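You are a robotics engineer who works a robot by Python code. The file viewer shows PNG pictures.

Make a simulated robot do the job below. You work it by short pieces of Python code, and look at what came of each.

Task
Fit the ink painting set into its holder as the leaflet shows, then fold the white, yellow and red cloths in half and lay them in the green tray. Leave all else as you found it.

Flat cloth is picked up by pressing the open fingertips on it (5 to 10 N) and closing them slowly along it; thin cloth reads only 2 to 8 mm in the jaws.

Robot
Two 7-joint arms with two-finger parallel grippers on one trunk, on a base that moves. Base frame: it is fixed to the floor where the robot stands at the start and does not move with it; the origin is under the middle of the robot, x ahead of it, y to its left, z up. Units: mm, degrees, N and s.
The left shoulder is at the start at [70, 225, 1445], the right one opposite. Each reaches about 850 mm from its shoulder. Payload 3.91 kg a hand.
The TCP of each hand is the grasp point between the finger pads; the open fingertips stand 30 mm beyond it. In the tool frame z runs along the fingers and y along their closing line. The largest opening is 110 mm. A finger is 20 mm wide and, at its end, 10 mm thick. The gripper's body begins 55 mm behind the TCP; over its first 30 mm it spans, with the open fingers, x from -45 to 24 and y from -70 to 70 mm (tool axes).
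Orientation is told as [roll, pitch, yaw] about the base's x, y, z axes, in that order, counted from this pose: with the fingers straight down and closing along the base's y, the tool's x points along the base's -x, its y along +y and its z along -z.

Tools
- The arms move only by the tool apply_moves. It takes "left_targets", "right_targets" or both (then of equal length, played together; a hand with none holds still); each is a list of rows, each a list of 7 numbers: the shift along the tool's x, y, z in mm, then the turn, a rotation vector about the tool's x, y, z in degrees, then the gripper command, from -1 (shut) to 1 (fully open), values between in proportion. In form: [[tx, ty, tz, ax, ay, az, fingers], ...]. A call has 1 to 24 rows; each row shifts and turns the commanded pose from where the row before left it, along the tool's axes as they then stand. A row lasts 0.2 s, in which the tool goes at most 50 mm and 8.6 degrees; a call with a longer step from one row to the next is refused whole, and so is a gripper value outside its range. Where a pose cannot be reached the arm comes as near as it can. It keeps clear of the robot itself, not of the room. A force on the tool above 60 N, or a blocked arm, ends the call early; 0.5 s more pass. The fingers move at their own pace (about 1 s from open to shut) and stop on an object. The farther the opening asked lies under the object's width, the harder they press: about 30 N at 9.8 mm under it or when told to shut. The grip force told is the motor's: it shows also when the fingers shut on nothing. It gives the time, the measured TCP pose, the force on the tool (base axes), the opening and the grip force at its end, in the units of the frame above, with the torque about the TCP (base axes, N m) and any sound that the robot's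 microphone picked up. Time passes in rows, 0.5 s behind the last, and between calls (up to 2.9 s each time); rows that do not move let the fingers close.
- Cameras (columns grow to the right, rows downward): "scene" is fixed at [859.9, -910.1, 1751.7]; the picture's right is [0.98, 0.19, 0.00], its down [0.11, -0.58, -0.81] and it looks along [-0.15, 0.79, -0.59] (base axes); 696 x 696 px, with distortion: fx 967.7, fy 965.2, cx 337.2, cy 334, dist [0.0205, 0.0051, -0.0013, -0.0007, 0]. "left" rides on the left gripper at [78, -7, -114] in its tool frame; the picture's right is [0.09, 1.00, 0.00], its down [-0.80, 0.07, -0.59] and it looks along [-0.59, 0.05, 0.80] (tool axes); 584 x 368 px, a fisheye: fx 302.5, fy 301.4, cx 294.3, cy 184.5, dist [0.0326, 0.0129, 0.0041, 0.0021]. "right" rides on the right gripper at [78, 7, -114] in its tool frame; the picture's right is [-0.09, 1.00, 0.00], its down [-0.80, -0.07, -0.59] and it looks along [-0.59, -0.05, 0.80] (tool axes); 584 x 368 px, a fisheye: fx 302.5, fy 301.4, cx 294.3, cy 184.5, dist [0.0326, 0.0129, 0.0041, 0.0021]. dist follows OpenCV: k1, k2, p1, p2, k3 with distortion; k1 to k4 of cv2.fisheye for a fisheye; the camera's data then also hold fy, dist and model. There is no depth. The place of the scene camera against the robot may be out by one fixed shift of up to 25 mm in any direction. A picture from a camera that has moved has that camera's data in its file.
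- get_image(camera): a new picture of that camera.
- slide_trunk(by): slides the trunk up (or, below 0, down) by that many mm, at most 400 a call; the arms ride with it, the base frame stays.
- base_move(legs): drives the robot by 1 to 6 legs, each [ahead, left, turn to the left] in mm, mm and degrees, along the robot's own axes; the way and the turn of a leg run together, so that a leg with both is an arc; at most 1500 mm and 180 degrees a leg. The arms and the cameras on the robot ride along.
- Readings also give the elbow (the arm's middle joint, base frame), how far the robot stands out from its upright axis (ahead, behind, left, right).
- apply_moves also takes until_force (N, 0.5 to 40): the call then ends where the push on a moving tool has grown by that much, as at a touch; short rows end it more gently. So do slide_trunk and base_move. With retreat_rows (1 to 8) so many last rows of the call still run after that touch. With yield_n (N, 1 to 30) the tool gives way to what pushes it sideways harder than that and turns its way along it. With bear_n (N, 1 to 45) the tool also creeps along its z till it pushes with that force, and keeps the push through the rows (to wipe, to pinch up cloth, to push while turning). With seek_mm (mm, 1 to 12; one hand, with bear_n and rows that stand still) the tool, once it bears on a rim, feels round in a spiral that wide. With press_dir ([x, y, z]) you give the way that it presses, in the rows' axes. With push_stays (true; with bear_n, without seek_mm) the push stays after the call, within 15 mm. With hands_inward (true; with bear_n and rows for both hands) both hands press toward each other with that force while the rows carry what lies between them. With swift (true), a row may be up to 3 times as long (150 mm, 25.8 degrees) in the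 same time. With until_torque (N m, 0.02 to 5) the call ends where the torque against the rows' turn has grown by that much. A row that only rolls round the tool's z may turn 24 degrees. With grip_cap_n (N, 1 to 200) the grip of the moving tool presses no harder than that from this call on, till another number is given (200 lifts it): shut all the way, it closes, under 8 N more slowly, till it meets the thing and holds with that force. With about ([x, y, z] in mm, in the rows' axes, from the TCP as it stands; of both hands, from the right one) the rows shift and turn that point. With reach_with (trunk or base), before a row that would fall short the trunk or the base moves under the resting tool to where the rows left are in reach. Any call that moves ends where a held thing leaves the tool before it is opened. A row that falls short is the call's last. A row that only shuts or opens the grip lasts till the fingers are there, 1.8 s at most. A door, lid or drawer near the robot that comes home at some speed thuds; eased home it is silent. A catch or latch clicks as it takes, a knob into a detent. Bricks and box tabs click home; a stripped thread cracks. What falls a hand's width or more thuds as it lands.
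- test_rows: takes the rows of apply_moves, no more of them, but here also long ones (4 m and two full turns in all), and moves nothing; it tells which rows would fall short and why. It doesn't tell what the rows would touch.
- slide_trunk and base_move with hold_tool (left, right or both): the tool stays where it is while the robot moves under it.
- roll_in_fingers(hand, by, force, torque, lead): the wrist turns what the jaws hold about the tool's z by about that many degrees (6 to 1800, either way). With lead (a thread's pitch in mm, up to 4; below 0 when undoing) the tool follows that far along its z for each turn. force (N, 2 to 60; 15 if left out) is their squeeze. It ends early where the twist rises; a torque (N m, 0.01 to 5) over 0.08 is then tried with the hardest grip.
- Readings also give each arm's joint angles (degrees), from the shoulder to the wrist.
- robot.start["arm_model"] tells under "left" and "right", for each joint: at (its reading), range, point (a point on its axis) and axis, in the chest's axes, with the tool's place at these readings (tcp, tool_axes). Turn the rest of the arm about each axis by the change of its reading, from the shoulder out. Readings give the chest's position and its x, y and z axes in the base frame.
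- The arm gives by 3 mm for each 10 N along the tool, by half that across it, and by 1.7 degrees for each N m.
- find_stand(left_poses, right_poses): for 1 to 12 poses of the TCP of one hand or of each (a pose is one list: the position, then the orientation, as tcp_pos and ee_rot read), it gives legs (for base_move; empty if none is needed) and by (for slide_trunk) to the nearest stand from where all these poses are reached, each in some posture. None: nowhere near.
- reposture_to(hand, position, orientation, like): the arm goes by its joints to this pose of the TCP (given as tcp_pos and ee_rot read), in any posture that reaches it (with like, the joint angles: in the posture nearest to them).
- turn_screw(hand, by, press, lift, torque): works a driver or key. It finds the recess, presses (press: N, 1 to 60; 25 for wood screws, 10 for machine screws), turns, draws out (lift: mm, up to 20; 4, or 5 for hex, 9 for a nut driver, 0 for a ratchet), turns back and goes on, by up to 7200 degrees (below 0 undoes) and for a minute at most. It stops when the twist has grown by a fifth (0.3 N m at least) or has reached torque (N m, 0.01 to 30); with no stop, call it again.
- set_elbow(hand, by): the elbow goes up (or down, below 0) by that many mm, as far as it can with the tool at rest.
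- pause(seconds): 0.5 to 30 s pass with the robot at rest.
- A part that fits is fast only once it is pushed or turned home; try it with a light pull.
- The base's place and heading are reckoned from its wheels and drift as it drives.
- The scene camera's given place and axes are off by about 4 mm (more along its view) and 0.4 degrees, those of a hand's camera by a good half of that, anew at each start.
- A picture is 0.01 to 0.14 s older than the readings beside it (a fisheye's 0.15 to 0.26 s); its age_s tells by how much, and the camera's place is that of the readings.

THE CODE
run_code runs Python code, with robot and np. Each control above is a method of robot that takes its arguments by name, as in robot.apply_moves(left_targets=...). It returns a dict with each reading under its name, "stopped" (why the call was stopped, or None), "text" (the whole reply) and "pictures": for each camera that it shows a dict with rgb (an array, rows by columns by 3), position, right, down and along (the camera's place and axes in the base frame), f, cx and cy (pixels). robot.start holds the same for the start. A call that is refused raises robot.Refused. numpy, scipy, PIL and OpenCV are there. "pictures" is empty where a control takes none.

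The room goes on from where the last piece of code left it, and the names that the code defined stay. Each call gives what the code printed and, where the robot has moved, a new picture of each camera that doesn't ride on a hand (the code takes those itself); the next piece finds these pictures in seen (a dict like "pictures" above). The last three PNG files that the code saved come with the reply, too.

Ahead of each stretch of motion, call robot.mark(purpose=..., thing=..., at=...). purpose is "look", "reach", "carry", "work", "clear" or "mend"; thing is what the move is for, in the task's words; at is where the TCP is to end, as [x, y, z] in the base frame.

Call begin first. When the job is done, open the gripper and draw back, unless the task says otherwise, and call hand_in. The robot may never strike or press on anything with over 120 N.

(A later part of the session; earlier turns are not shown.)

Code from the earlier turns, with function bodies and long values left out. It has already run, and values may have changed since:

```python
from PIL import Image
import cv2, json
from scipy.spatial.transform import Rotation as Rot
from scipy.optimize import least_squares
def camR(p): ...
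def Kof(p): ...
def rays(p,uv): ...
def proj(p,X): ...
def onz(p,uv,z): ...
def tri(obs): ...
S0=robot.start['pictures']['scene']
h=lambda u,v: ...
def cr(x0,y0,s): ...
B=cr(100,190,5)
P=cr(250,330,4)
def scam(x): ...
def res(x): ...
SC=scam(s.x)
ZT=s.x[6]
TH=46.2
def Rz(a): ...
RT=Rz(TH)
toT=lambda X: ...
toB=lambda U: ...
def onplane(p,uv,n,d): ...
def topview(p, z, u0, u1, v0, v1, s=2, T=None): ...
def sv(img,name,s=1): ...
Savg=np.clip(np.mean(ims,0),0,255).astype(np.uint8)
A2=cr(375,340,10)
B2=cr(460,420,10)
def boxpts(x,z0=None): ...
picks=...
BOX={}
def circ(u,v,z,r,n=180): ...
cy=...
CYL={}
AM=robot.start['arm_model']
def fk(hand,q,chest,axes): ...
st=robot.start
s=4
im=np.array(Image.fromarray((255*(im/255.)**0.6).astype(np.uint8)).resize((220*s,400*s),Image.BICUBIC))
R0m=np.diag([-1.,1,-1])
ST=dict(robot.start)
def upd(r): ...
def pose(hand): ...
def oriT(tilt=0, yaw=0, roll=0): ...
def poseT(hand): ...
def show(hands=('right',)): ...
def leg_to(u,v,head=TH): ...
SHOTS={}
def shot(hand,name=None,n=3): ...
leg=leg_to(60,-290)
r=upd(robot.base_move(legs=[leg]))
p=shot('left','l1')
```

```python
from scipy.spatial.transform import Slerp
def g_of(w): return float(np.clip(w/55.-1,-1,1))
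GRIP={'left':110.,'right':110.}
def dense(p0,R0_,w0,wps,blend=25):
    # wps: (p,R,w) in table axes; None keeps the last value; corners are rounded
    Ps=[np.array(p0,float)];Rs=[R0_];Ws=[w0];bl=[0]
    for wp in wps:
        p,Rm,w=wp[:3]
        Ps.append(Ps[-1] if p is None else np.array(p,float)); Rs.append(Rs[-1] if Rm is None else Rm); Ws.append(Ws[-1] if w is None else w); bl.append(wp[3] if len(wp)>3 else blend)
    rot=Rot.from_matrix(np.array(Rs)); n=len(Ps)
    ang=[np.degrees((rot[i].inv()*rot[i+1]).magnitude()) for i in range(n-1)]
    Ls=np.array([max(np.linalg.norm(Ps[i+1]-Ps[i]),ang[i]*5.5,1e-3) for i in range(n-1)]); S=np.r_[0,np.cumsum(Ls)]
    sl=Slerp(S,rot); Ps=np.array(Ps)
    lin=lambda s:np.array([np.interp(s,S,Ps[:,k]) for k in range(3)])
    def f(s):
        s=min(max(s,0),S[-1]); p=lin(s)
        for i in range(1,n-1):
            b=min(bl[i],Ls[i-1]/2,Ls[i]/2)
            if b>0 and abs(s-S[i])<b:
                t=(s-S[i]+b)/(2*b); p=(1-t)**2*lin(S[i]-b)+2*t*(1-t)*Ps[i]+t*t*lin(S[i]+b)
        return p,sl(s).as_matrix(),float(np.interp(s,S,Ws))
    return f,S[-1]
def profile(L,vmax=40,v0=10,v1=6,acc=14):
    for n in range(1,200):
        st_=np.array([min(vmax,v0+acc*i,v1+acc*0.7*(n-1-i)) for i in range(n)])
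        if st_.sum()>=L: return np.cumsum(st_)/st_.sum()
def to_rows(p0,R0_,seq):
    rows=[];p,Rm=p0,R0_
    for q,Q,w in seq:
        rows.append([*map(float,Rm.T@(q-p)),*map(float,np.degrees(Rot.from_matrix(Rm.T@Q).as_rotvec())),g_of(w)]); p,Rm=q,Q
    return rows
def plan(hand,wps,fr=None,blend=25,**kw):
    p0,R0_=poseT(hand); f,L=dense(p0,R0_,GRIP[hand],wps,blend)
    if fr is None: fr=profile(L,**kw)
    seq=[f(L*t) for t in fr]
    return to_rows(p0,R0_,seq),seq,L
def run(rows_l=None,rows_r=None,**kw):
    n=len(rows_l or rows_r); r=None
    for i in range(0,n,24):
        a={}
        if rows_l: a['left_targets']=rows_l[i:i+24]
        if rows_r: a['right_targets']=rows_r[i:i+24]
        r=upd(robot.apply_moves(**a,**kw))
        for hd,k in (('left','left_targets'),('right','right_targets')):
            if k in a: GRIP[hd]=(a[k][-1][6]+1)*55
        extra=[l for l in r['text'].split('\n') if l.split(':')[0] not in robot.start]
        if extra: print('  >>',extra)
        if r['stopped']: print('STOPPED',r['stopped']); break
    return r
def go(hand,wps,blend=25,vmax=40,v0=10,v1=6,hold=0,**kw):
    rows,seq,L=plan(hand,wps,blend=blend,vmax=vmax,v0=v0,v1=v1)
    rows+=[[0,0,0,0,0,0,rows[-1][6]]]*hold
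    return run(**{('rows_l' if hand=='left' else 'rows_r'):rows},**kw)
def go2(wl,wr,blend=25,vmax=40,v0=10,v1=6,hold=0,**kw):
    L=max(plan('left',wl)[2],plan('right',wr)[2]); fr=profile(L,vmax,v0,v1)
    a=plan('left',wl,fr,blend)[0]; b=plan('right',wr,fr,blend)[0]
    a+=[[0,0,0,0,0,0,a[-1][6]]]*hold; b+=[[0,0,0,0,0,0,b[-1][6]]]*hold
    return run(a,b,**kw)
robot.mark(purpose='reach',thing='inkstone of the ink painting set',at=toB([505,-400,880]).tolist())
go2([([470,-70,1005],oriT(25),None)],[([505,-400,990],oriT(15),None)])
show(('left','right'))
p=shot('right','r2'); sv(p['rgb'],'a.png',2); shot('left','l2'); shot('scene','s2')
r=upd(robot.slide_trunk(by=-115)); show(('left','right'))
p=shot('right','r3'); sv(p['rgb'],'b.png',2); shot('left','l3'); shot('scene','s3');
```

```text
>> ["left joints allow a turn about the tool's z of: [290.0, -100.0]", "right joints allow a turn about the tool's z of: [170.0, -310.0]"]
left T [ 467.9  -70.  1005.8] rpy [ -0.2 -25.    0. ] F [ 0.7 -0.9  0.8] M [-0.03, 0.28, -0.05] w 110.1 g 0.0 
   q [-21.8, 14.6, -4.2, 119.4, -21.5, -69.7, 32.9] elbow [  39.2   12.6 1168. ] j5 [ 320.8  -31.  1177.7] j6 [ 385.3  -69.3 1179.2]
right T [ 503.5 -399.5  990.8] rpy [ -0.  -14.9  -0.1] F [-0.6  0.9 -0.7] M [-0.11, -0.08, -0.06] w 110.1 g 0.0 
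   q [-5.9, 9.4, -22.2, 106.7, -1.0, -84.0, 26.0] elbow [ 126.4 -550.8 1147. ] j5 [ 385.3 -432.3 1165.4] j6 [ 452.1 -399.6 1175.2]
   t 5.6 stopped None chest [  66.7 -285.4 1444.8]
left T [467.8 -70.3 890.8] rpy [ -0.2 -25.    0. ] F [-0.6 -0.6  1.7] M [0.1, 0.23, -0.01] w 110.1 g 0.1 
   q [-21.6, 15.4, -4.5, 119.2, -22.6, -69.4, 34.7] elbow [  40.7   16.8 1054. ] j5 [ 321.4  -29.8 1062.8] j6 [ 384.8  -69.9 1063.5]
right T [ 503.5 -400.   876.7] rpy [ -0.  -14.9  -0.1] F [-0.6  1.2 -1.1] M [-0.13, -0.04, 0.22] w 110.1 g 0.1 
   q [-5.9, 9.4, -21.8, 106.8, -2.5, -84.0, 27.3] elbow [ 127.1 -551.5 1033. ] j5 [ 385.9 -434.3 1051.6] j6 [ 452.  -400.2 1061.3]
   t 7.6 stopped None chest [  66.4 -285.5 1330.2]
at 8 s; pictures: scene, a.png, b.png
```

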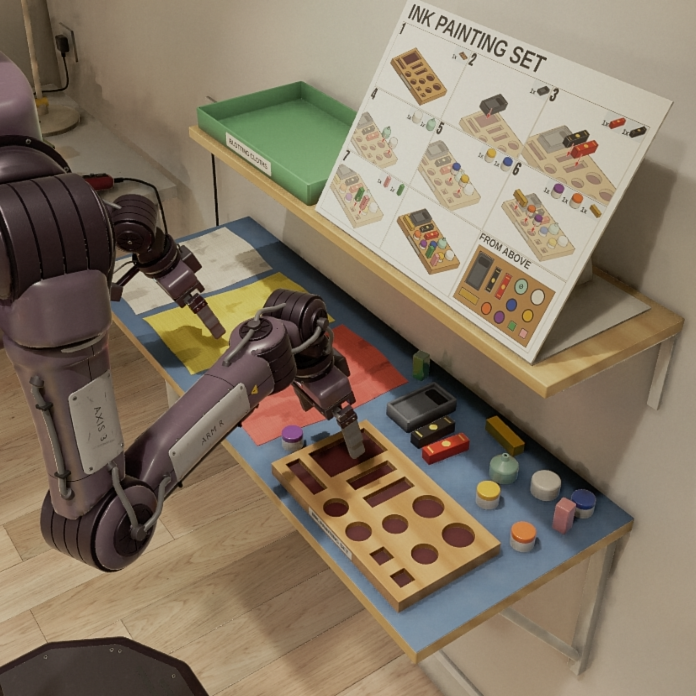

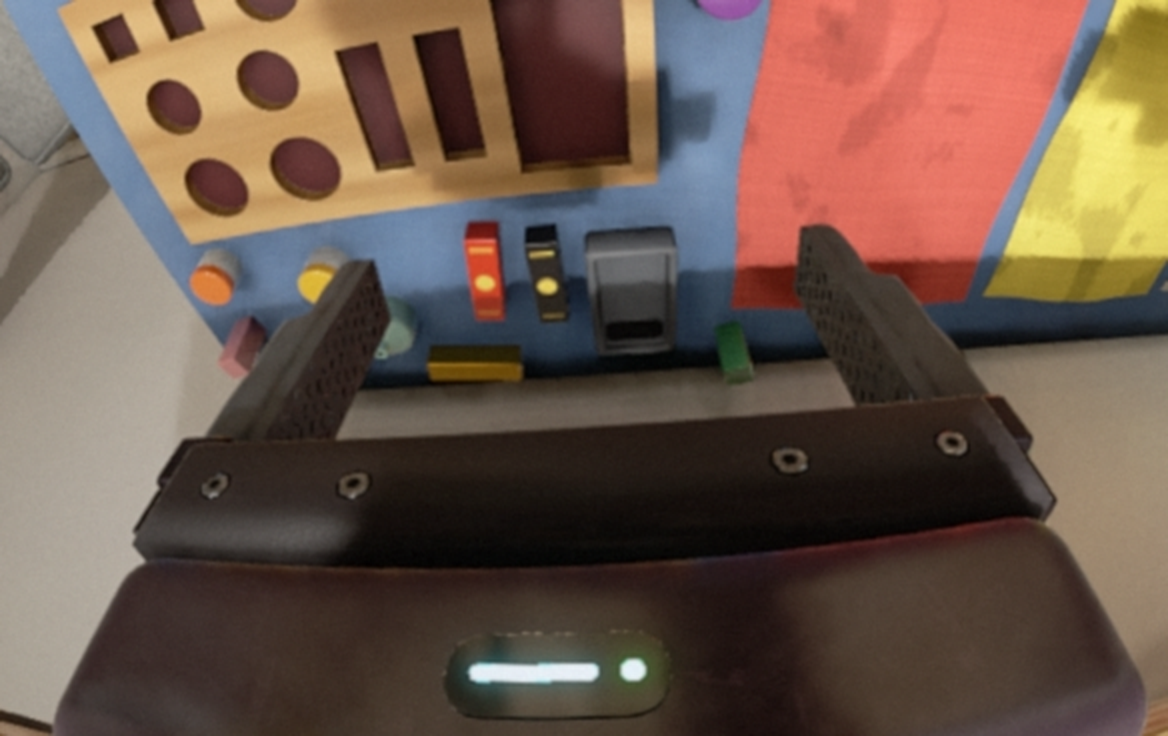

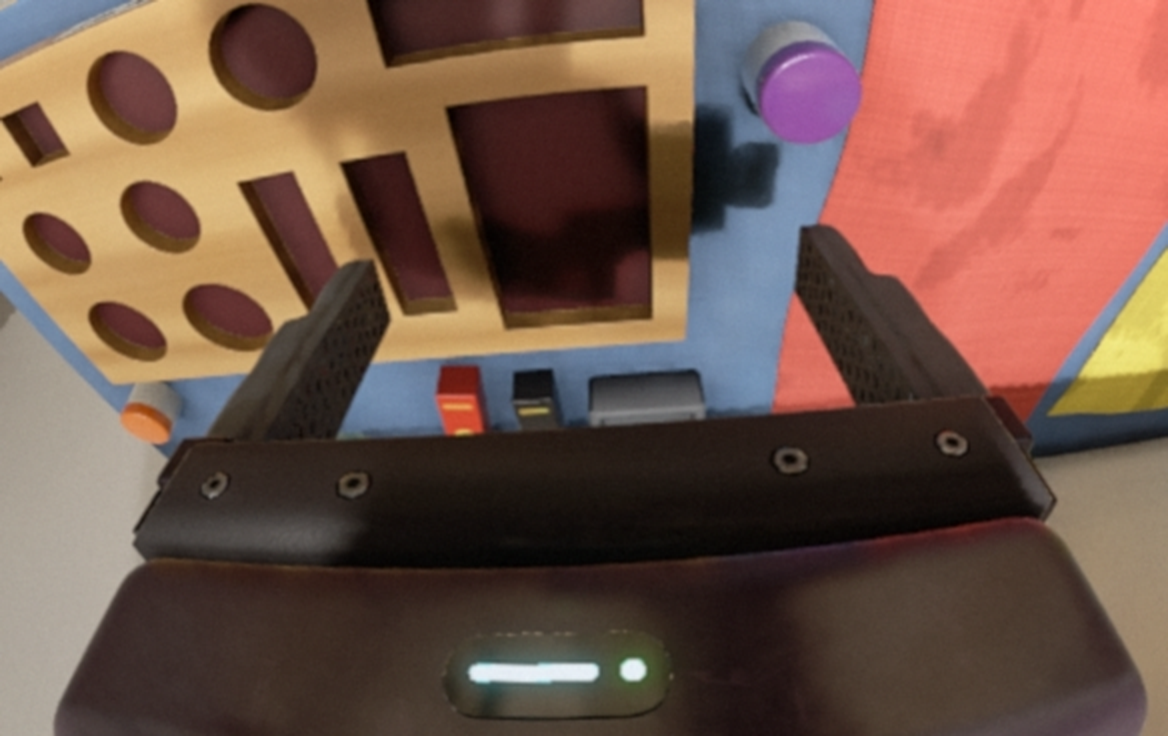

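```python
from scipy.ndimage import map_coordinates, gaussian_filter1d
from scipy.sparse import lil_matrix
PAR={}; PRI={}
def par(k,v,s):
    PAR[k]=np.array(v,float); PRI[k]=(np.array(v,float),np.ones(len(v))*np.array(s,float))
par('scene',[-5.5,-.6,-3.9,.1,.2,.5],[20,20,15,.4,.4,1])
par('m_right',np.zeros(6),[1.5,1.5,2,.25,.25,.25]); par('m_left',np.zeros(6),[1.5,1.5,2,.25,.25,.25])
par('holder',[507,-518.4,0,799.2],[30,30,3,20]); par('hdim',[165.6,295.4,18.7,8.5],[3,3,2,2])
PK=dict(stone=(527.2,-413.5,98.2,58.8),black=(526.9,-470.3,72.6,23),red=(526.8,-510.1,72.6,23),gold=(451.3,-420,22.8,72.8),green=(450.6,-595.2,22.8,22.8),pink=(450.6,-638.2,22.8,22.8),
        drop=(553.8,-562,42.6),white=(553.6,-624,42.6),blue=(497.8,-561.8,34.8),yellow=(497.6,-623.8,34.8),orange=(451,-492.6,34.8),purple=(451,-544.6,34.8))
for k,v in PK.items(): par('pk_'+k,[v[0]-507,v[1]+518.4,*v[2:]],2)
for k,v in BOX.items(): par('o_'+k,v,[20,20,8,2,2,2])
for k,v in CYL.items(): par('o_'+k,v,[20,20,2,2])
def camof(p,name=None,Q=PAR):
    q=dict(p)
    if p['hand']=='scene':
        x=Q['scene']; q['position']=p['position']+x[:3]; Rm=Rot.from_rotvec(np.radians(x[3:])).as_matrix()
        for k in ('right','down','along'): q[k]=Rm@p[k]
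        return q
    tp,tR=p['tcp']; x=Q['m_'+p['hand']]; e=Q.get('e_%s'%name,np.zeros(6))
    pos=p['position']+tR@x[:3]; Rm=Rot.from_rotvec(tR@np.radians(x[3:])).as_matrix()
    Re=Rot.from_rotvec(np.radians(e[3:])).as_matrix()
    q['position']=tp+Re@(pos-tp)+e[:3]
    for k in ('right','down','along'): q[k]=Re@Rm@p[k]
    q['tcp']=(tp+e[:3],Re@tR)
    return q
def hold2T(xy,z,Q=PAR):
    H=Q['holder']; xy=np.asarray(xy,float).reshape(-1,2)
    return np.c_[xy@Rz(H[2])[:2,:2].T+H[:2],np.full(len(xy),H[3]+z)]
def ztab(Q=PAR): return Q['holder'][3]-Q['hdim'][2]
def seg(a,b,t): return a+(b-a)*t[:,None]
def rectc(c,lu,lv): return np.array([[-1,1],[-1,-1],[1,-1],[1,1]])*[lu/2,lv/2]+c
def curve(key,t,Q=PAR):
    # key: (object, kind, index) -> points in table axes
    o,kind,i=key
    if o=='holder':
        c=rectc([0,0],*Q['hdim'][:2]); z=0 if kind=='top' else -Q['hdim'][2]
        return hold2T(seg(c[i],c[(i+1)%4],t),z,Q)
    if o.startswith('pk_'):
        x=Q[o]; z=0 if kind=='top' else -Q['hdim'][3]
        if len(x)==4:
            c=rectc(x[:2],x[2],x[3]); return hold2T(seg(c[i],c[(i+1)%4],t),z,Q)
        return hold2T(x[:2]+x[2]/2*np.c_[np.cos(t*2*np.pi),np.sin(t*2*np.pi)],z,Q)
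    x=Q[o]; z0=ztab(Q)+(0 if not o.startswith('in_') else Q['hdim'][2]-Q['hdim'][3])
    if len(x)==6:
        b=boxpts(x,z0)
        if kind=='top': return seg(b[i],b[(i+1)%4],t)
        if kind=='bot': return seg(b[4+i],b[4+(i+1)%4],t)
        return seg(b[i],b[4+i],t)
    if kind=='side':
        return seg(np.r_[x[:2]+x[2]/2*np.array([np.cos(i),np.sin(i)]),z0],np.r_[x[:2]+x[2]/2*np.array([np.cos(i),np.sin(i)]),z0+x[3]],t)
    return np.c_[x[:2]+x[2]/2*np.c_[np.cos(t*2*np.pi),np.sin(t*2*np.pi)],np.full(len(t),z0+(x[3] if kind=='top' else 0))]
def keys_of(o,cam,Q=PAR):
    cp=toT(cam['position']); out=[]
    lin=lambda L:np.linspace(0,1,max(5,int(L/3)))[1:-1]*0.9+.05
    if o=='holder':
        c=hold2T(rectc([0,0],*Q['hdim'][:2]),0,Q)
        for i in range(4):
            d=c[(i+1)%4]-c[i]; nrm=np.array([d[1],-d[0],0]); nrm/=np.linalg.norm(nrm); f=nrm@(cp-c[i])/(cp-c[i])[2]
            if f<0 or f>.25: out.append(((o,'top',i),lin(np.linalg.norm(d)/2)))
            if f>.25: out.append(((o,'bot',i),lin(np.linalg.norm(d)/2)))
    elif o.startswith('pk_'):
        x=Q[o]
        if len(x)==4:
            for i in range(4): out.append(((o,'top',i),lin(x[3] if i%2==0 else x[2])))
        else: out.append(((o,'top',0),np.linspace(0,1,32,endpoint=False)))
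    else:
        x=Q[o]
        if len(x)==6:
            b=boxpts(x,ztab(Q)); fr=[]
            for i in range(4):
                d=b[(i+1)%4]-b[i]; nrm=np.array([d[1],-d[0],0]); nrm/=np.linalg.norm(nrm); f=nrm@(cp-b[i])/(cp-b[i])[2]; fr.append(f>0)
                out.append(((o,'bot' if f>0 else 'top',i),lin(np.linalg.norm(d))))
            for i in range(4):
                if fr[i]!=fr[i-1]: out.append(((o,'vert',i),lin(x[5])))
        else:
            a=np.arctan2(*(cp[:2]-x[:2])[::-1]); t=np.linspace(-.23,.23,14)
            out.append(((o,'bot',0),a/2/np.pi+t))
            if 'drop' not in o: out.append(((o,'top',0),a/2/np.pi+.5+t))
            for s_ in (-1,1): out.append(((o,'side',a+s_*np.pi/2*.97),np.linspace(.15,.85,4)))
    return out
def gripmask(cam):
    m=np.zeros(cam['rgb'].shape[:2],np.uint8)
    if cam['hand']=='scene': return m
    tp,tR=cam['tcp']; w=cam['w']/2
    for s_ in (-1,1):
        for z0,z1,th in ((12,30,11),(-55,12,19)):
            pts=np.array([[x,s_*(w+y),z] for x in (-11,11) for y in (-1,th) for z in np.linspace(z0,z1,5)])
            cv2.fillConvexPoly(m,cv2.convexHull(proj(cam,tp+pts@tR.T).astype(np.int32)),1)
    if cam['hand']=='right': poly=[(60,270),(88,217),(300,211),(503,195),(535,245),(584,330),(584,368),(0,368)]
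    else: poly=[(60,250),(88,190),(290,210),(492,218),(520,275),(584,368),(0,368)]
    cv2.fillPoly(m,[np.array(poly,np.int32)],1)
    return cv2.dilate(m,np.ones((7,7),np.uint8))
def hullmask(o,cam):
    x=PAR[o]; t=np.linspace(0,1,24)
    if len(x)==6: pts=np.vstack([curve((o,k,i),t) for k in ('top','bot') for i in range(4)])
    else:
        pts=np.vstack([curve((o,k,0),t) for k in ('top','bot')])
        if 'drop' in o: pts=np.vstack([pts,circ(x[0],x[1],pts[:,2].max()+17,5,12)])
    m=np.zeros(cam['rgb'].shape[:2],np.uint8); cv2.fillConvexPoly(m,cv2.convexHull(proj(cam,toB(pts)).astype(np.int32)),1)
    return cv2.dilate(m,np.ones((5,5),np.uint8))
def measure(name,objs,rng=2.5,thr=5):
    cam=camof(SHOTS[name],name); img=cam['rgb'].astype(float); gm=gripmask(cam); Hh,Ww=gm.shape; out=[]
    if 'mask' in cam: gm=gm|cam['mask']
    cp=toT(cam['position']); solid=[o for o in set(objs)|set(cam.get('solid',[])) if o.startswith(('o_','in_'))]
    hm={o:hullmask(o,cam) for o in solid}; dist={o:np.linalg.norm(PAR[o][:2]-cp[:2]) for o in solid}
    ds=np.arange(-rng-1.5,rng+1.51,.25)
    for o in objs:
        m=gm.copy()
        for o2 in solid:
            if o2!=o and (o not in dist or dist[o2]<dist[o]+25): m|=hm[o2]
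        for key,t in keys_of(o,cam):
            a=proj(cam,toB(curve(key,t))); b=proj(cam,toB(curve(key,t+1e-3))); tg=b-a; tg/=np.linalg.norm(tg,axis=1)[:,None]+1e-12; nr=np.c_[tg[:,1],-tg[:,0]]
            T_=[];U=[];N=[]
            for j in range(len(t)):
                x,y=a[j]
                if not(6<x<Ww-7 and 5<y<Hh-7) or m[int(y+.5),int(x+.5)]: continue
                pts=a[j]+ds[:,None,None]*nr[j]+np.array([-.7,0,.7])[None,:,None]*tg[j]
                pr=np.stack([map_coordinates(img[...,c],[pts[...,1],pts[...,0]],order=1,mode='nearest').mean(1) for c in range(3)],1)
                g=np.linalg.norm(gaussian_filter1d(pr,2.5,axis=0,order=1,mode='nearest'),axis=1)*4
                gw=g*np.exp(-.5*(ds/(rng*1.2))**2); k=6+np.argmax(gw[6:-6])
                while 0<k<len(g)-1 and max(g[k-1],g[k+1])>g[k]: k+=1 if g[k+1]>g[k-1] else -1
                if k<4 or k>len(g)-5 or g[k]<thr: continue
                dd=ds[k]+.25*.5*(g[k-1]-g[k+1])/(g[k-1]-2*g[k]+g[k+1]-1e-9)
                T_.append(t[j]);U.append(a[j]+dd*nr[j]);N.append(nr[j])
            if T_: out.append((name,key,np.array(T_),np.array(U),np.array(N)))
    return out
def solve(free,meas,pts=(),sig=.5,verbose=True):
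    idx={};o=0
    for k in free: idx[k]=slice(o,o+len(PAR[k])); o+=len(PAR[k])
    names=sorted({m[0] for m in meas}|{m[0] for m in pts})
    def unpack(x):
        Q=dict(PAR)
        for k in free: Q[k]=x[idx[k]]
        return Q
    byn={n:[m for m in meas if m[0]==n] for n in names}
    cat={n:(np.vstack([m[3] for m in v]),np.vstack([m[4] for m in v])) for n,v in byn.items() if v}
    def rs(x,split=False):
        Q=unpack(x); r=[]; d={}
        for n in names:
            cam=camof(SHOTS[n],n,Q)
            if n in cat:
                X=np.vstack([curve(m[1],m[2],Q) for m in byn[n]]); e=((proj(cam,toB(X))-cat[n][0])*cat[n][1]).sum(1); d[n]=e
                e=e/sig; r.append(np.sign(e)*np.sqrt(np.log1p(e*e))*.6)
            for m in pts:
                if m[0]==n: r.append((proj(cam,m[1](Q,cam))[0]-m[2])/m[3])
        if split: return d
        for k in free: r.append((Q[k]-PRI[k][0])/PRI[k][1])
        return np.concatenate(r)
    s=least_squares(rs,np.concatenate([PAR[k] for k in free]),diff_step=None,x_scale='jac',max_nfev=25,ftol=1e-5)
    for k in free: PAR[k]=s.x[idx[k]].copy()
    if verbose: print({n:(len(e),round(float(np.median(np.abs(e))),2)) for n,e in rs(s.x,True).items()})
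    return s
def overlay(name,objs,s=2.5,crop=None,meas=None,fing=True):
    cam=camof(SHOTS[name],name); img=cam['rgb']; x0,y0,x1,y1=crop or (0,0,img.shape[1],img.shape[0])
    im=np.array(Image.fromarray(img[y0:y1,x0:x1]).resize((int((x1-x0)*s),int((y1-y0)*s)),Image.BICUBIC))
    f=lambda a:(((a-[x0,y0]+.5)*s-.5)*16).astype(np.int32)
    for o in objs:
        for key,t in keys_of(o,cam):
            tt=np.linspace(t[0],t[-1],30) if (len(PAR[o])==4 and o.startswith(('o_','in_'))) else np.linspace(0,1,30)
            cv2.polylines(im,[f(proj(cam,toB(curve(key,tt))))],False,(0,255,0),1,cv2.LINE_AA,4)
    if fing and cam['hand']!='scene':
        tp,tR=cam['tcp']; w=cam['w']/2
        for s_ in (-1,1):
            pts=np.array([[10,w,-30],[10,w,0],[10,w,30],[-10,w,30],[-10,w,0],[-10,w,-30]])*[1,s_,1]
            cv2.polylines(im,[f(proj(cam,tp+pts@tR.T))],False,(0,255,255),1,cv2.LINE_AA,4)
    return im
SHOTS['s0']=dict(S0,rgb=Savg,hand='scene')
for n in SHOTS:
    if SHOTS[n]['hand']!='scene': par('e_'+n,np.zeros(6),[.5,.5,.5,.1,.1,.1])
hc=lambda i:(lambda Q,cam:toB(curve(('holder','top',i),np.array([0.]),Q)))
pc=lambda o,i:(lambda Q,cam:toB(curve(('pk_'+o,'top',i),np.array([0.]),Q)))
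man=[('r1',hc(3),h(667,299),1),('r1',hc(2),h(214,336),1),('r1',hc(1),h(124,94),1),('r1',pc('stone',0),h(636,107),1),('r1',pc('stone',1),h(517,115),1),('r1',pc('stone',2),h(538,288),1),('r1',pc('stone',3),h(642,281),1),
('r2',hc(3),h(658,183),1),('r2',hc(2),h(191,244),1),('r2',pc('stone',2),h(522,172),1),('r2',pc('stone',3),h(631,164),1),
('r3',hc(3),h(686,340),1),('r3',hc(2),h(112,384),1),('r3',pc('stone',0),h(648,86),1),('r3',pc('stone',1),h(445,106),1),('r3',pc('stone',2),h(505,329),1),('r3',pc('stone',3),h(652,319),1),
('s0',hc(1),P(597,1089),.5),('s0',hc(0),P(86,535),.5),('s0',hc(3),P(464,357),.5),('s0',hc(2),P(1003,851),.5)]
HO=['holder']+['pk_'+k for k in PK]; OB=['o_'+k for k in PK]
s=solve(['scene','m_right','holder','e_r1','e_r2','e_r3'],[],man)
for k in ('scene','m_right','holder'): print(k,PAR[k].round(2).tolist())
print(s.fun)
sv(overlay('r1',HO+OB),'a.png'); sv(overlay('r3',HO+OB),'b.png'); sv(overlay('l1',HO+OB),'c.png')
```

```text
{}
scene [-7.59, -0.55, 2.69, -0.01, 0.24, 0.61]
m_right [-0.21, 0.03, 1.78, 0.02, 0.15, -0.12]
holder [504.35, -513.9, 0.12, 800.77]
[ 0.1  0.2  0.2 -0.2 -0.4 -0.4  0.2 -0.4  0.1  0.1  0.6 -0.6  0.6 -0.5 -0.6  0.2 -0.2  0.1 -0.3  0.9  0.1  0.1 -0.5 -0.6  0.1  0.2 -0.5  0.   0.4  0.5  0.1
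  0.3  0.2 -0.2 -0.1 -0.  -0.1 -0.3 -0.1  0.4  0.3 -0.1 -0.1  0.   0.4 -0.3  0.1  0.1 -0.1  0.   0.9  0.1  0.6 -0.5 -0.1  0.1  0.   0.1 -1.1 -0.  -0.2 -0.1
  0.8  0.   0.7 -0.1  0.3 -0.  -0.6 -0.1  0.4  0.1 -0.1 -0.1 -0.1  0.2]
at 8 s; pictures: a.png, b.png, c.png
```

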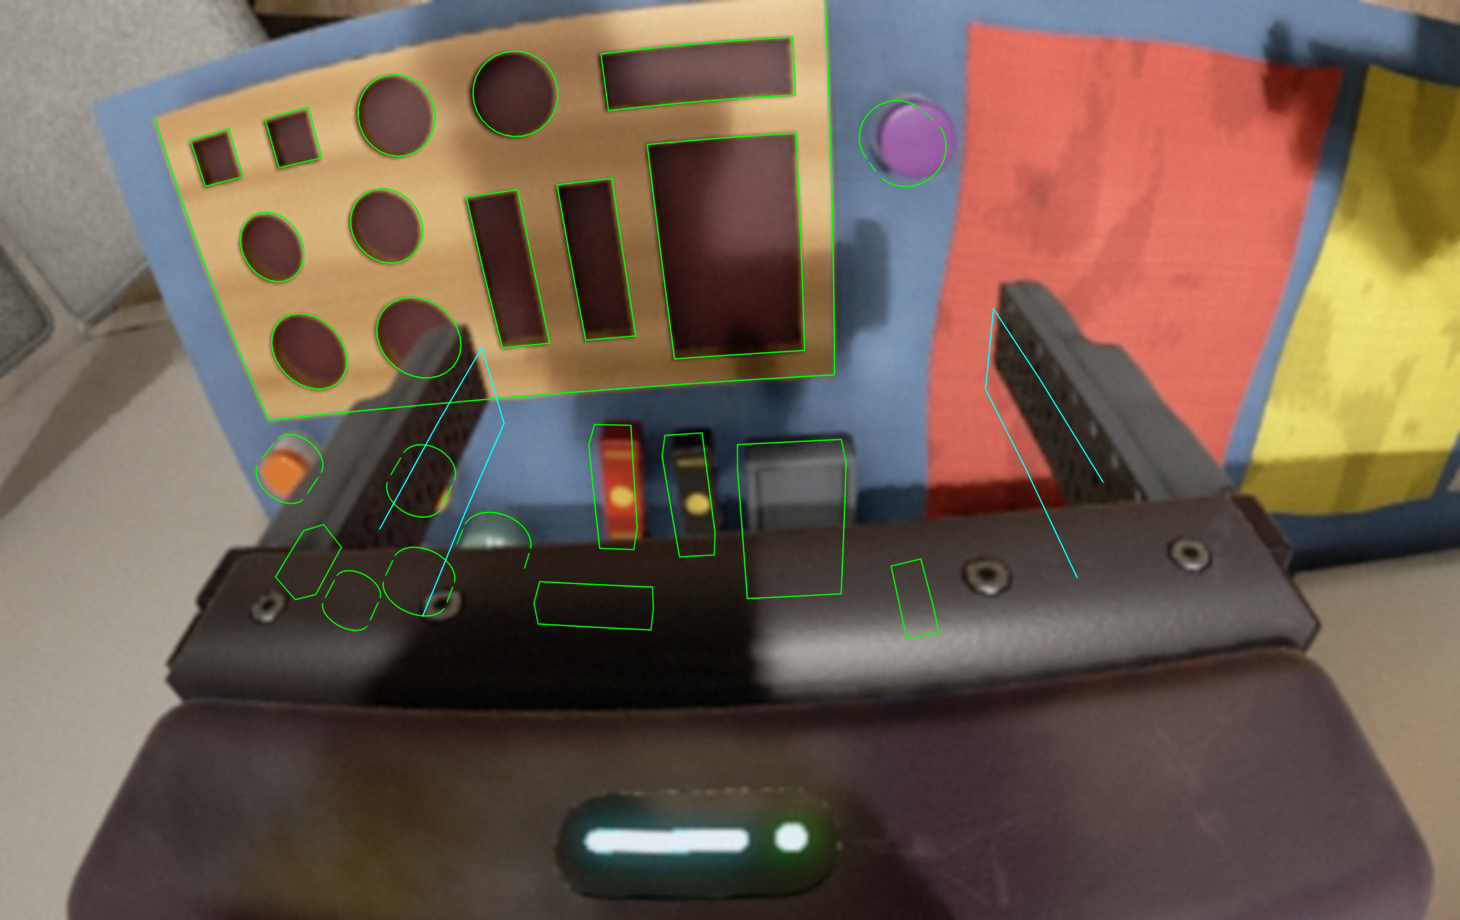

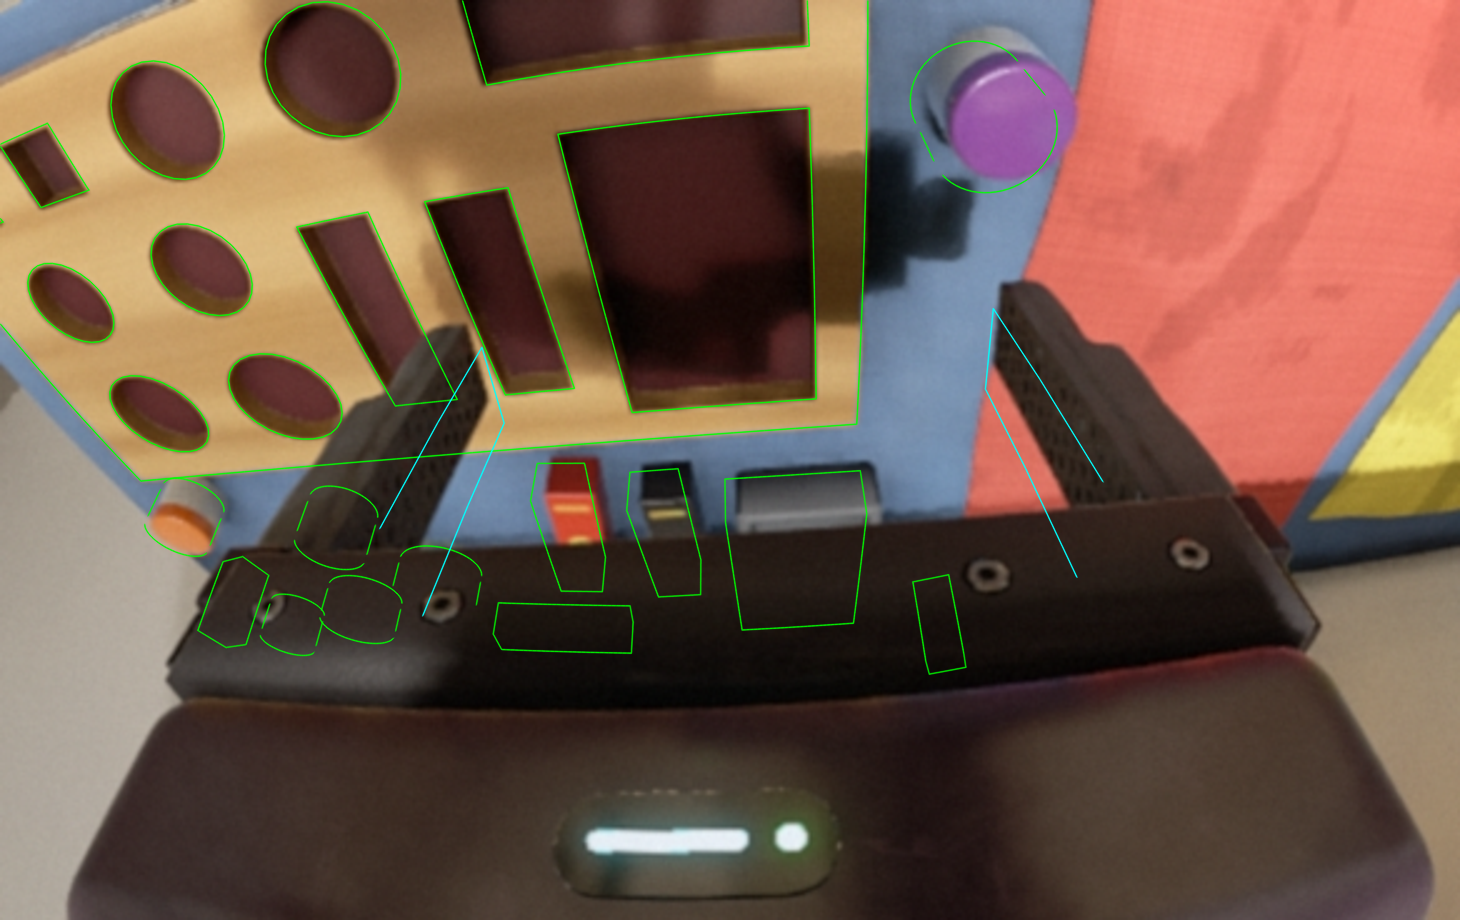

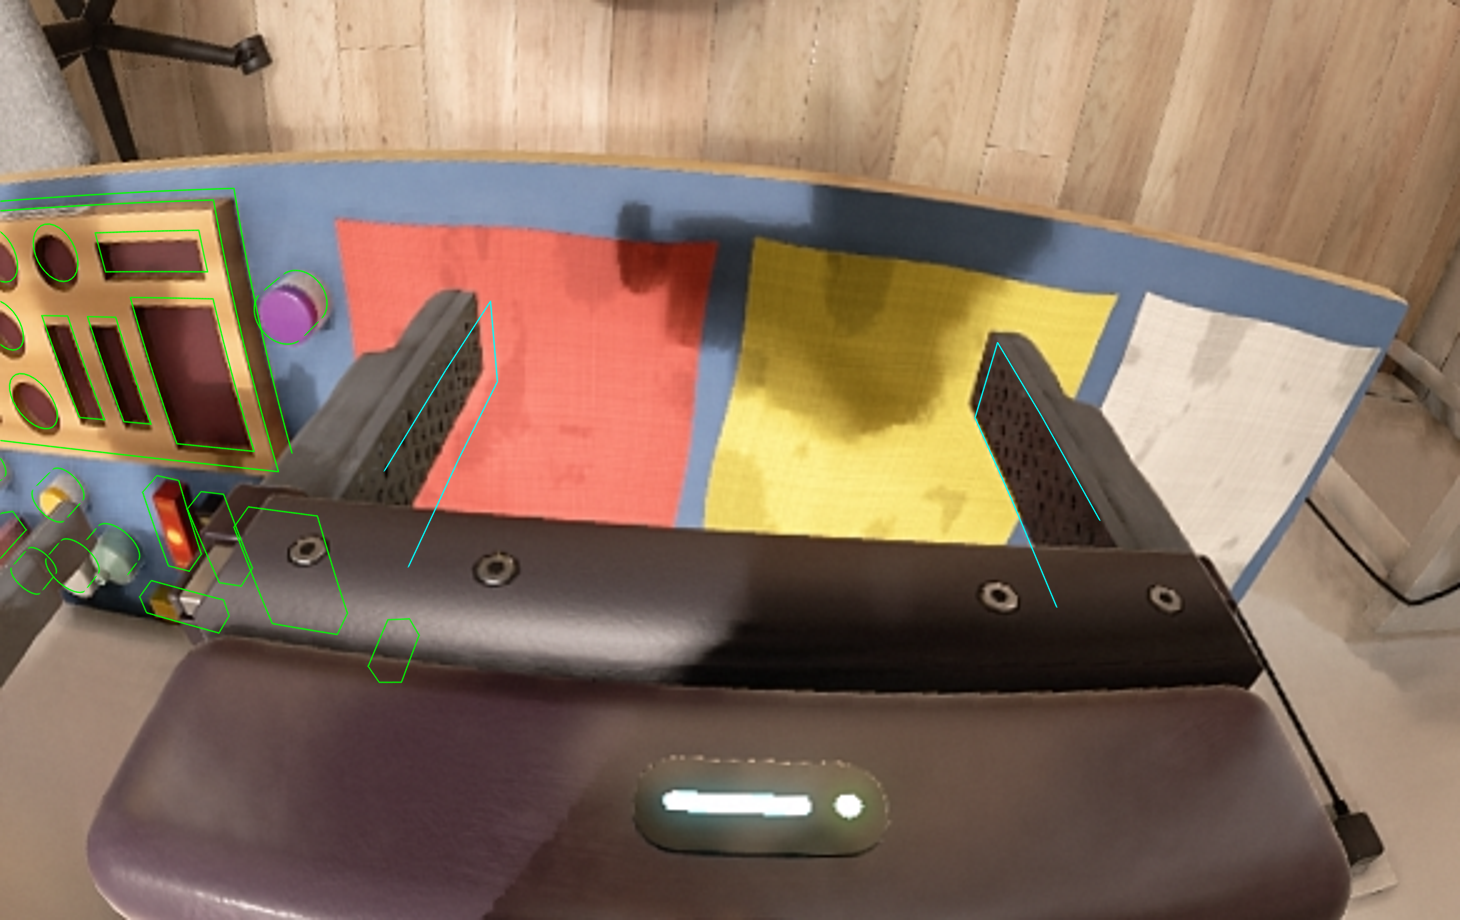

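```python
def zoom(img,box,s,gam=1):
    a=img[box[1]:box[3],box[0]:box[2]]; a=(255*(a/255.)**gam).astype(np.uint8)
    return np.array(Image.fromarray(a).resize((a.shape[1]*s,a.shape[0]*s),Image.BICUBIC))
r3=SHOTS['r3']['rgb']; l1=SHOTS['l1']['rgb']
top=np.hstack([zoom(r3,(120,105,220,225),7,.7),zoom(r3,(380,105,480,225),7,.7)])
bot=np.hstack([zoom(l1,(120,105,220,225),7,.7),zoom(l1,(380,105,480,225),7,.7)])
sv(top,'a.png'); sv(bot,'b.png')
```

```text
at 8 s; pictures: a.png, b.png
```

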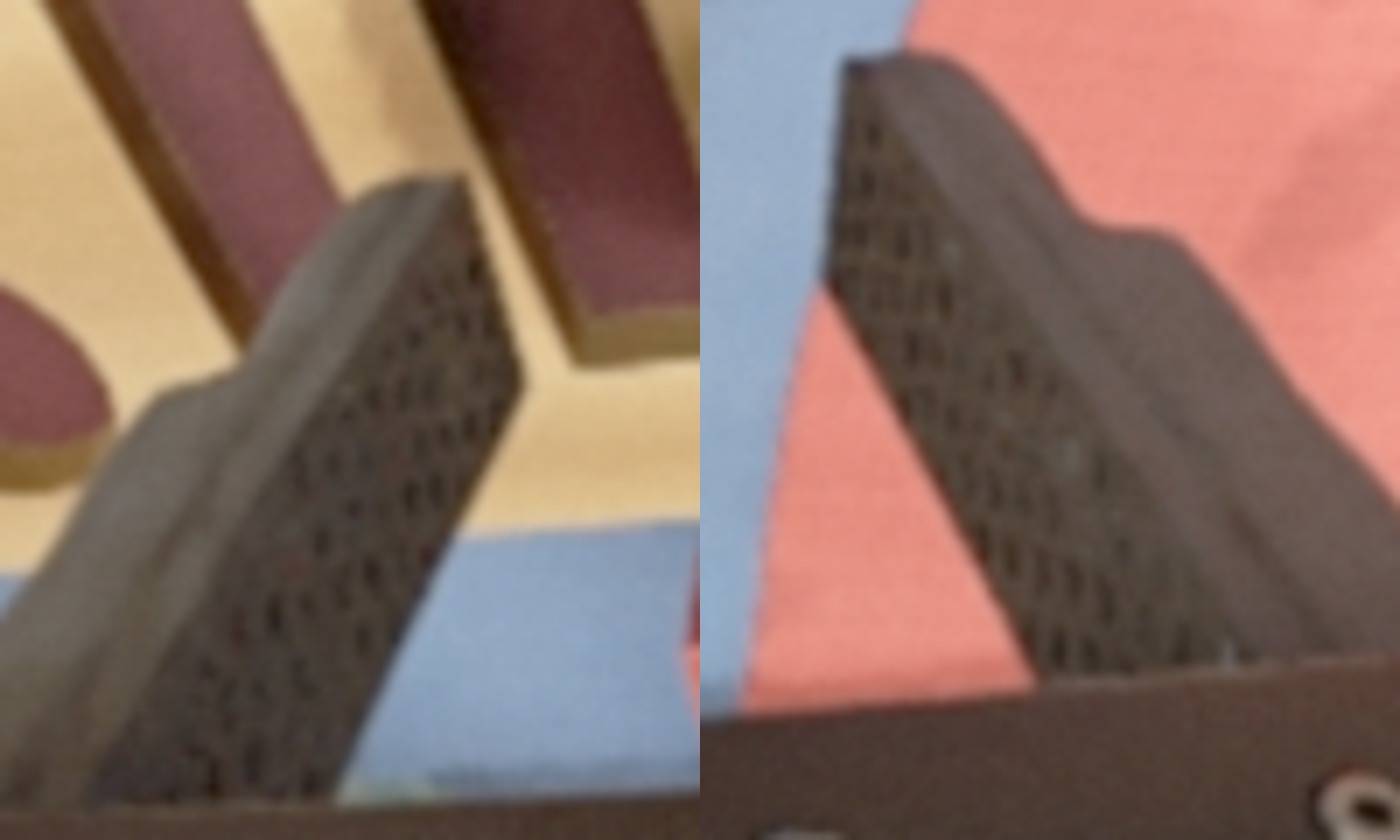

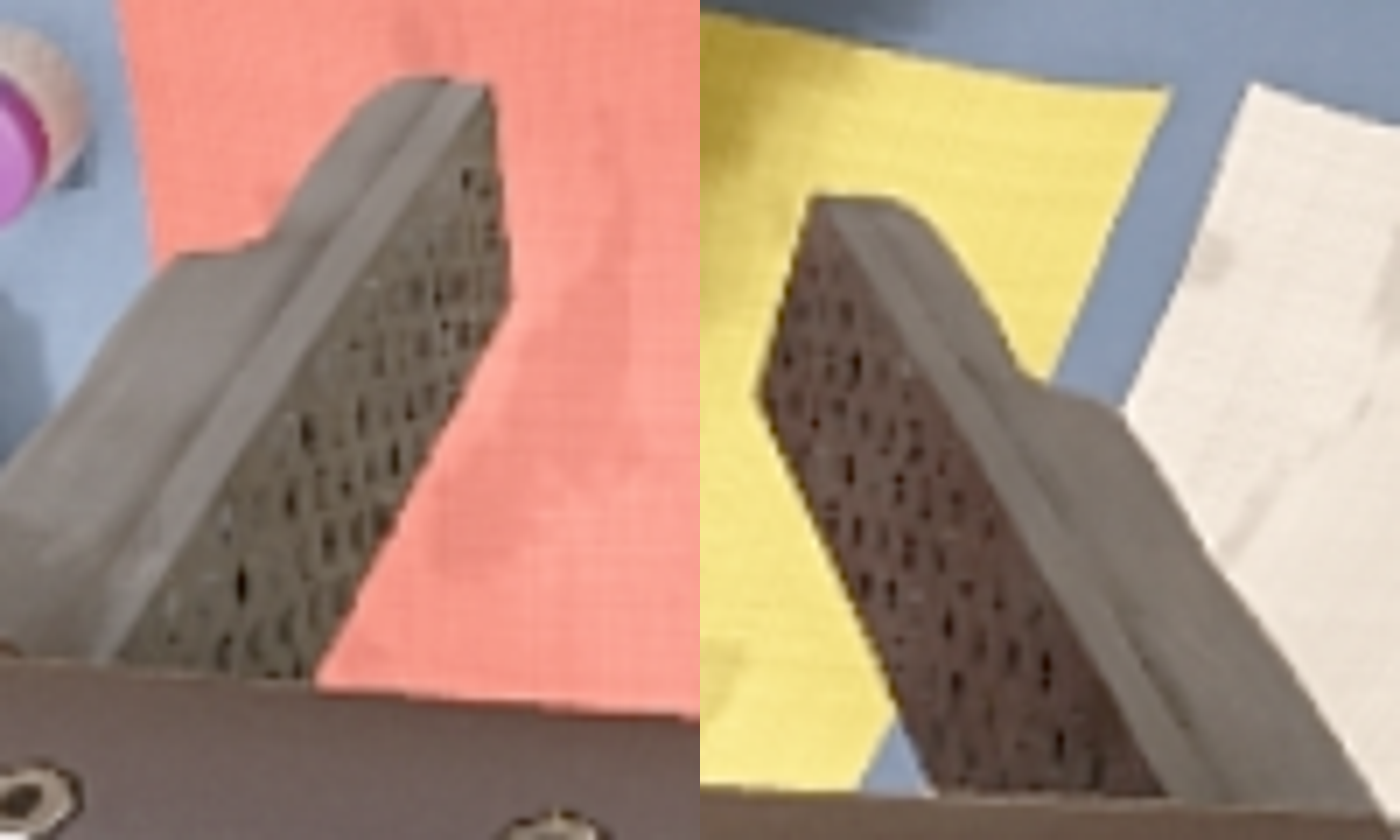

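```python
Z1=cr(120,105,7); Z2=lambda u,v:cr(380,105,7)(u-700,v)
par('fing',[9.7,30,0],[.5,1.,.3]); par('fz',[-25]*8,20)
def fp(sx,sy,j=None):
    def f(Q,cam):
        tp,tR=cam['tcp']; return tp+tR@np.array([sx*Q['fing'][0],sy*(cam['w']/2+Q['fing'][2]),Q['fing'][1] if j is None else Q['fz'][j]])
    return f
FING=[('r3',fp(1,-1),Z1(464,175),.35),('r3',fp(-1,-1),Z1(526,382),.35),('r3',fp(1,1),Z2(843,60),.35),('r3',fp(-1,1),Z2(825,278),.35),
('r3',fp(-1,-1,0),Z1(333,805),.4),('r3',fp(1,-1,1),Z1(85,805),.8),('r3',fp(-1,1,2),Z2(1035,685),.4),('r3',fp(1,1,3),Z2(1270,665),.8),
('l1',fp(1,-1),Z1(491,84),.35),('l1',fp(-1,-1),Z1(514,300),.35),('l1',fp(1,1),Z2(812,196),.35),('l1',fp(-1,1),Z2(753,395),.35),
('l1',fp(-1,-1,4),Z1(315,683),.4),('l1',fp(1,-1,5),Z1(115,662),.8),('l1',fp(-1,1,6),Z2(938,795),.4),('l1',fp(1,1,7),Z2(1170,797),.8)]
for k in ('m_right','m_left'): PRI[k]=(np.zeros(6),np.array([2,2,2.5,.3,.3,.3]))
s=solve(['m_right','m_left','fing','fz'],[],FING); print(s.fun)
for k in ('m_right','m_left','fing','fz'): print(k,PAR[k].round(2).tolist())
G=['scene','m_right','m_left','fing','fz','holder']
s=solve(G+['e_r1','e_r2','e_r3'],[],FING+man); print(s.fun)
for k in G: print(k,PAR[k].round(2).tolist())
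```

```text
{}
[ 0.6  0.4 -0.5 -0.3  0.1 -0.7  0.6  0.4 -0.3 -0.2  0.4  0.2 -0.2  0.1 -0.7  0.4  0.5 -0.3  0.6  0.9  0.4 -1.  -1.4  1.  -0.6 -0.3  0.2  0.1  1.4 -0.7 -1.6
  1.  -3.4 -0.1  2.  -0.4 -1.3 -0.6 -1.4  0.8 -0.3 -1.5  0.2  0.2 -0.6 -0.6  1.5  0.3 -0.7  0.3 -0.8  0.3 -0.7  0.3 -0.8]
m_right [-6.7, -0.19, 5.0, -0.12, -0.39, -0.17]
m_left [-2.72, 1.52, -0.77, -0.44, 0.06, 0.05]
fing [9.4, 29.41, 0.44]
fz [-19.19, -39.4, -18.88, -40.28, -18.72, -39.85, -19.17, -40.01]
{}
[ 0.6  0.4 -0.5 -0.3  0.1 -0.7  0.6  0.4 -0.3 -0.2  0.4  0.2 -0.2  0.1 -0.7  0.4  0.3  0.4 -0.1  0.  -1.5 -0.2  0.5 -0.3  0.1  0.2  0.6 -0.4  0.8 -0.3 -0.7
 -0.2 -0.3 -0.2 -0.3  0.6  0.1 -0.2  0.9 -0.2  0.9  1.   0.3 -0.9 -1.4  1.2 -1.  -0.4 -0.3 -0.2  1.4 -0.7 -1.5  0.9 -0.6 -1.   0.2  0.  -0.4  0.4  0.5  0.8
  0.2  0.   0.1 -0.5 -0.  -0.  -0.1 -0.3 -0.1  0.5  0.2 -0.1  0.1  0.3  0.4 -0.3  0.   0.1 -3.5  0.   2.  -0.2 -0.7 -0.4 -1.4  0.8 -0.2 -1.5  0.2  0.2 -0.6
 -0.4  1.4  0.3 -0.7  0.3 -0.8  0.3 -0.7  0.3 -0.7  0.2  0.2  0.   0.  -0.7  0.   0.4 -0.3  0.3  0.   0.3 -0.4  0.  -0.3 -0.3 -0.2  0.4  0.3 -0.4 -0.1  0.
  0.2]
scene [-2.5, 5.75, 1.94, -0.01, 0.21, 0.59]
m_right [-7.06, 0.03, 4.97, -0.05, -0.22, -0.13]
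m_left [-2.74, 1.52, -0.54, -0.44, 0.06, 0.05]
fing [9.4, 29.62, 0.43]
fz [-19.08, -39.35, -18.75, -40.26, -18.51, -39.62, -18.96, -39.79]
holder [513.12, -513.5, 0.11, 799.92]
at 8 s; pictures: none, as the robot has not moved
```

```python
for k in ('m_right','m_left'): PRI[k]=(np.zeros(6),np.array([4,2,5,.3,.3,.3]))
for o in OB: PAR[o][:2]+=[6.1,4.9]
import time
t0=time.time()
for n in ('l1','l2','l3'):
    SHOTS[n]['solid']=OB
m=SHOTS['l1']['mask']=np.zeros((368,584),np.uint8); m[195:,:45]=1
views=['s0','r1','r2','r3']
meas=sum([measure(n,HO+OB,3) for n in views],[])
E=['e_'+n for n in views if n!='s0']
s=solve(G+['hdim']+E+HO[1:]+OB,meas,FING); print(time.time()-t0)
meas=sum([measure(n,HO+OB,1.5) for n in views],[])
s=solve(G+['hdim']+E+HO[1:]+OB,meas,FING); print(time.time()-t0)
for k in G+['hdim']+E+HO[1:]+OB: print(k,PAR[k].round(2).tolist())
print(ztab())
sv(overlay('r2',HO+OB,4,(20,0,420,230)),'a.png'); sv(overlay('s0',HO+OB,4.5,(260,340,610,620)),'b.png'); sv(overlay('l1',HO+OB),'c.png')
```

```text
{'r1': (721, 0.1), 'r2': (815, 0.11), 'r3': (584, 0.1), 's0': (1180, 0.09)}
17.005319356918335
{'r1': (706, 0.09), 'r2': (813, 0.11), 'r3': (582, 0.1), 's0': (1172, 0.09)}
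27.638649702072144
scene [1.17, 9.97, -9.77, 0.2, 0.3, 0.79]
m_right [-7.81, 0.51, 5.76, 0.11, -0.02, -0.04]
m_left [-3.17, 1.54, 0.47, -0.44, 0.1, 0.05]
fing [9.36, 30.07, 0.19]
fz [-18.52, -38.75, -18.18, -39.73, -17.88, -38.93, -18.33, -39.08]
holder [512.73, -513.6, 0.04, 800.0]
hdim [165.28, 294.82, 19.55, 8.5]
e_r1 [-0.82, 0.25, 0.62, -0.06, 0.03, 0.01]
e_r2 [0.62, -0.23, -0.38, -0.04, 0.01, 0.01]
e_r3 [0.2, -0.09, -0.23, -0.06, -0.05, -0.03]
pk_stone [19.59, 104.35, 98.18, 58.5]
pk_black [19.68, 47.6, 72.14, 22.59]
pk_red [19.63, 7.89, 72.13, 22.54]
pk_gold [-55.92, 97.37, 22.82, 72.56]
pk_green [-55.79, -77.06, 22.66, 22.42]
pk_pink [-55.73, -119.9, 22.48, 22.31]
pk_drop [46.46, -43.83, 42.1]
pk_white [46.53, -105.43, 42.05]
pk_blue [-9.12, -43.87, 34.26]
pk_yellow [-9.09, -105.45, 34.14]
pk_orange [-55.9, 24.8, 34.54]
pk_purple [-55.86, -26.9, 34.46]
o_stone [688.64, -383.08, -0.48, 97.52, 54.85, 17.6]
o_black [665.82, -435.78, 0.41, 67.63, 18.62, 19.46]
o_red [658.28, -475.54, -6.82, 67.85, 16.92, 20.56]
o_gold [747.13, -502.18, -6.37, 19.54, 69.01, 18.29]
o_green [741.6, -312.25, 10.17, 17.88, 19.39, 43.42]
o_pink [693.98, -673.36, 13.75, 19.25, 19.08, 42.83]
o_drop [698.11, -554.72, 39.67, 18.4]
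o_white [723.56, -611.13, 39.79, 19.55]
o_blue [738.6, -665.32, 32.42, 22.54]
o_yellow [644.57, -580.91, 31.39, 23.02]
o_orange [631.0, -663.9, 31.0, 23.8]
o_purple [486.99, -332.12, 31.49, 23.36]
780.4438876400594
at 8 s; pictures: a.png, b.png, c.png
```

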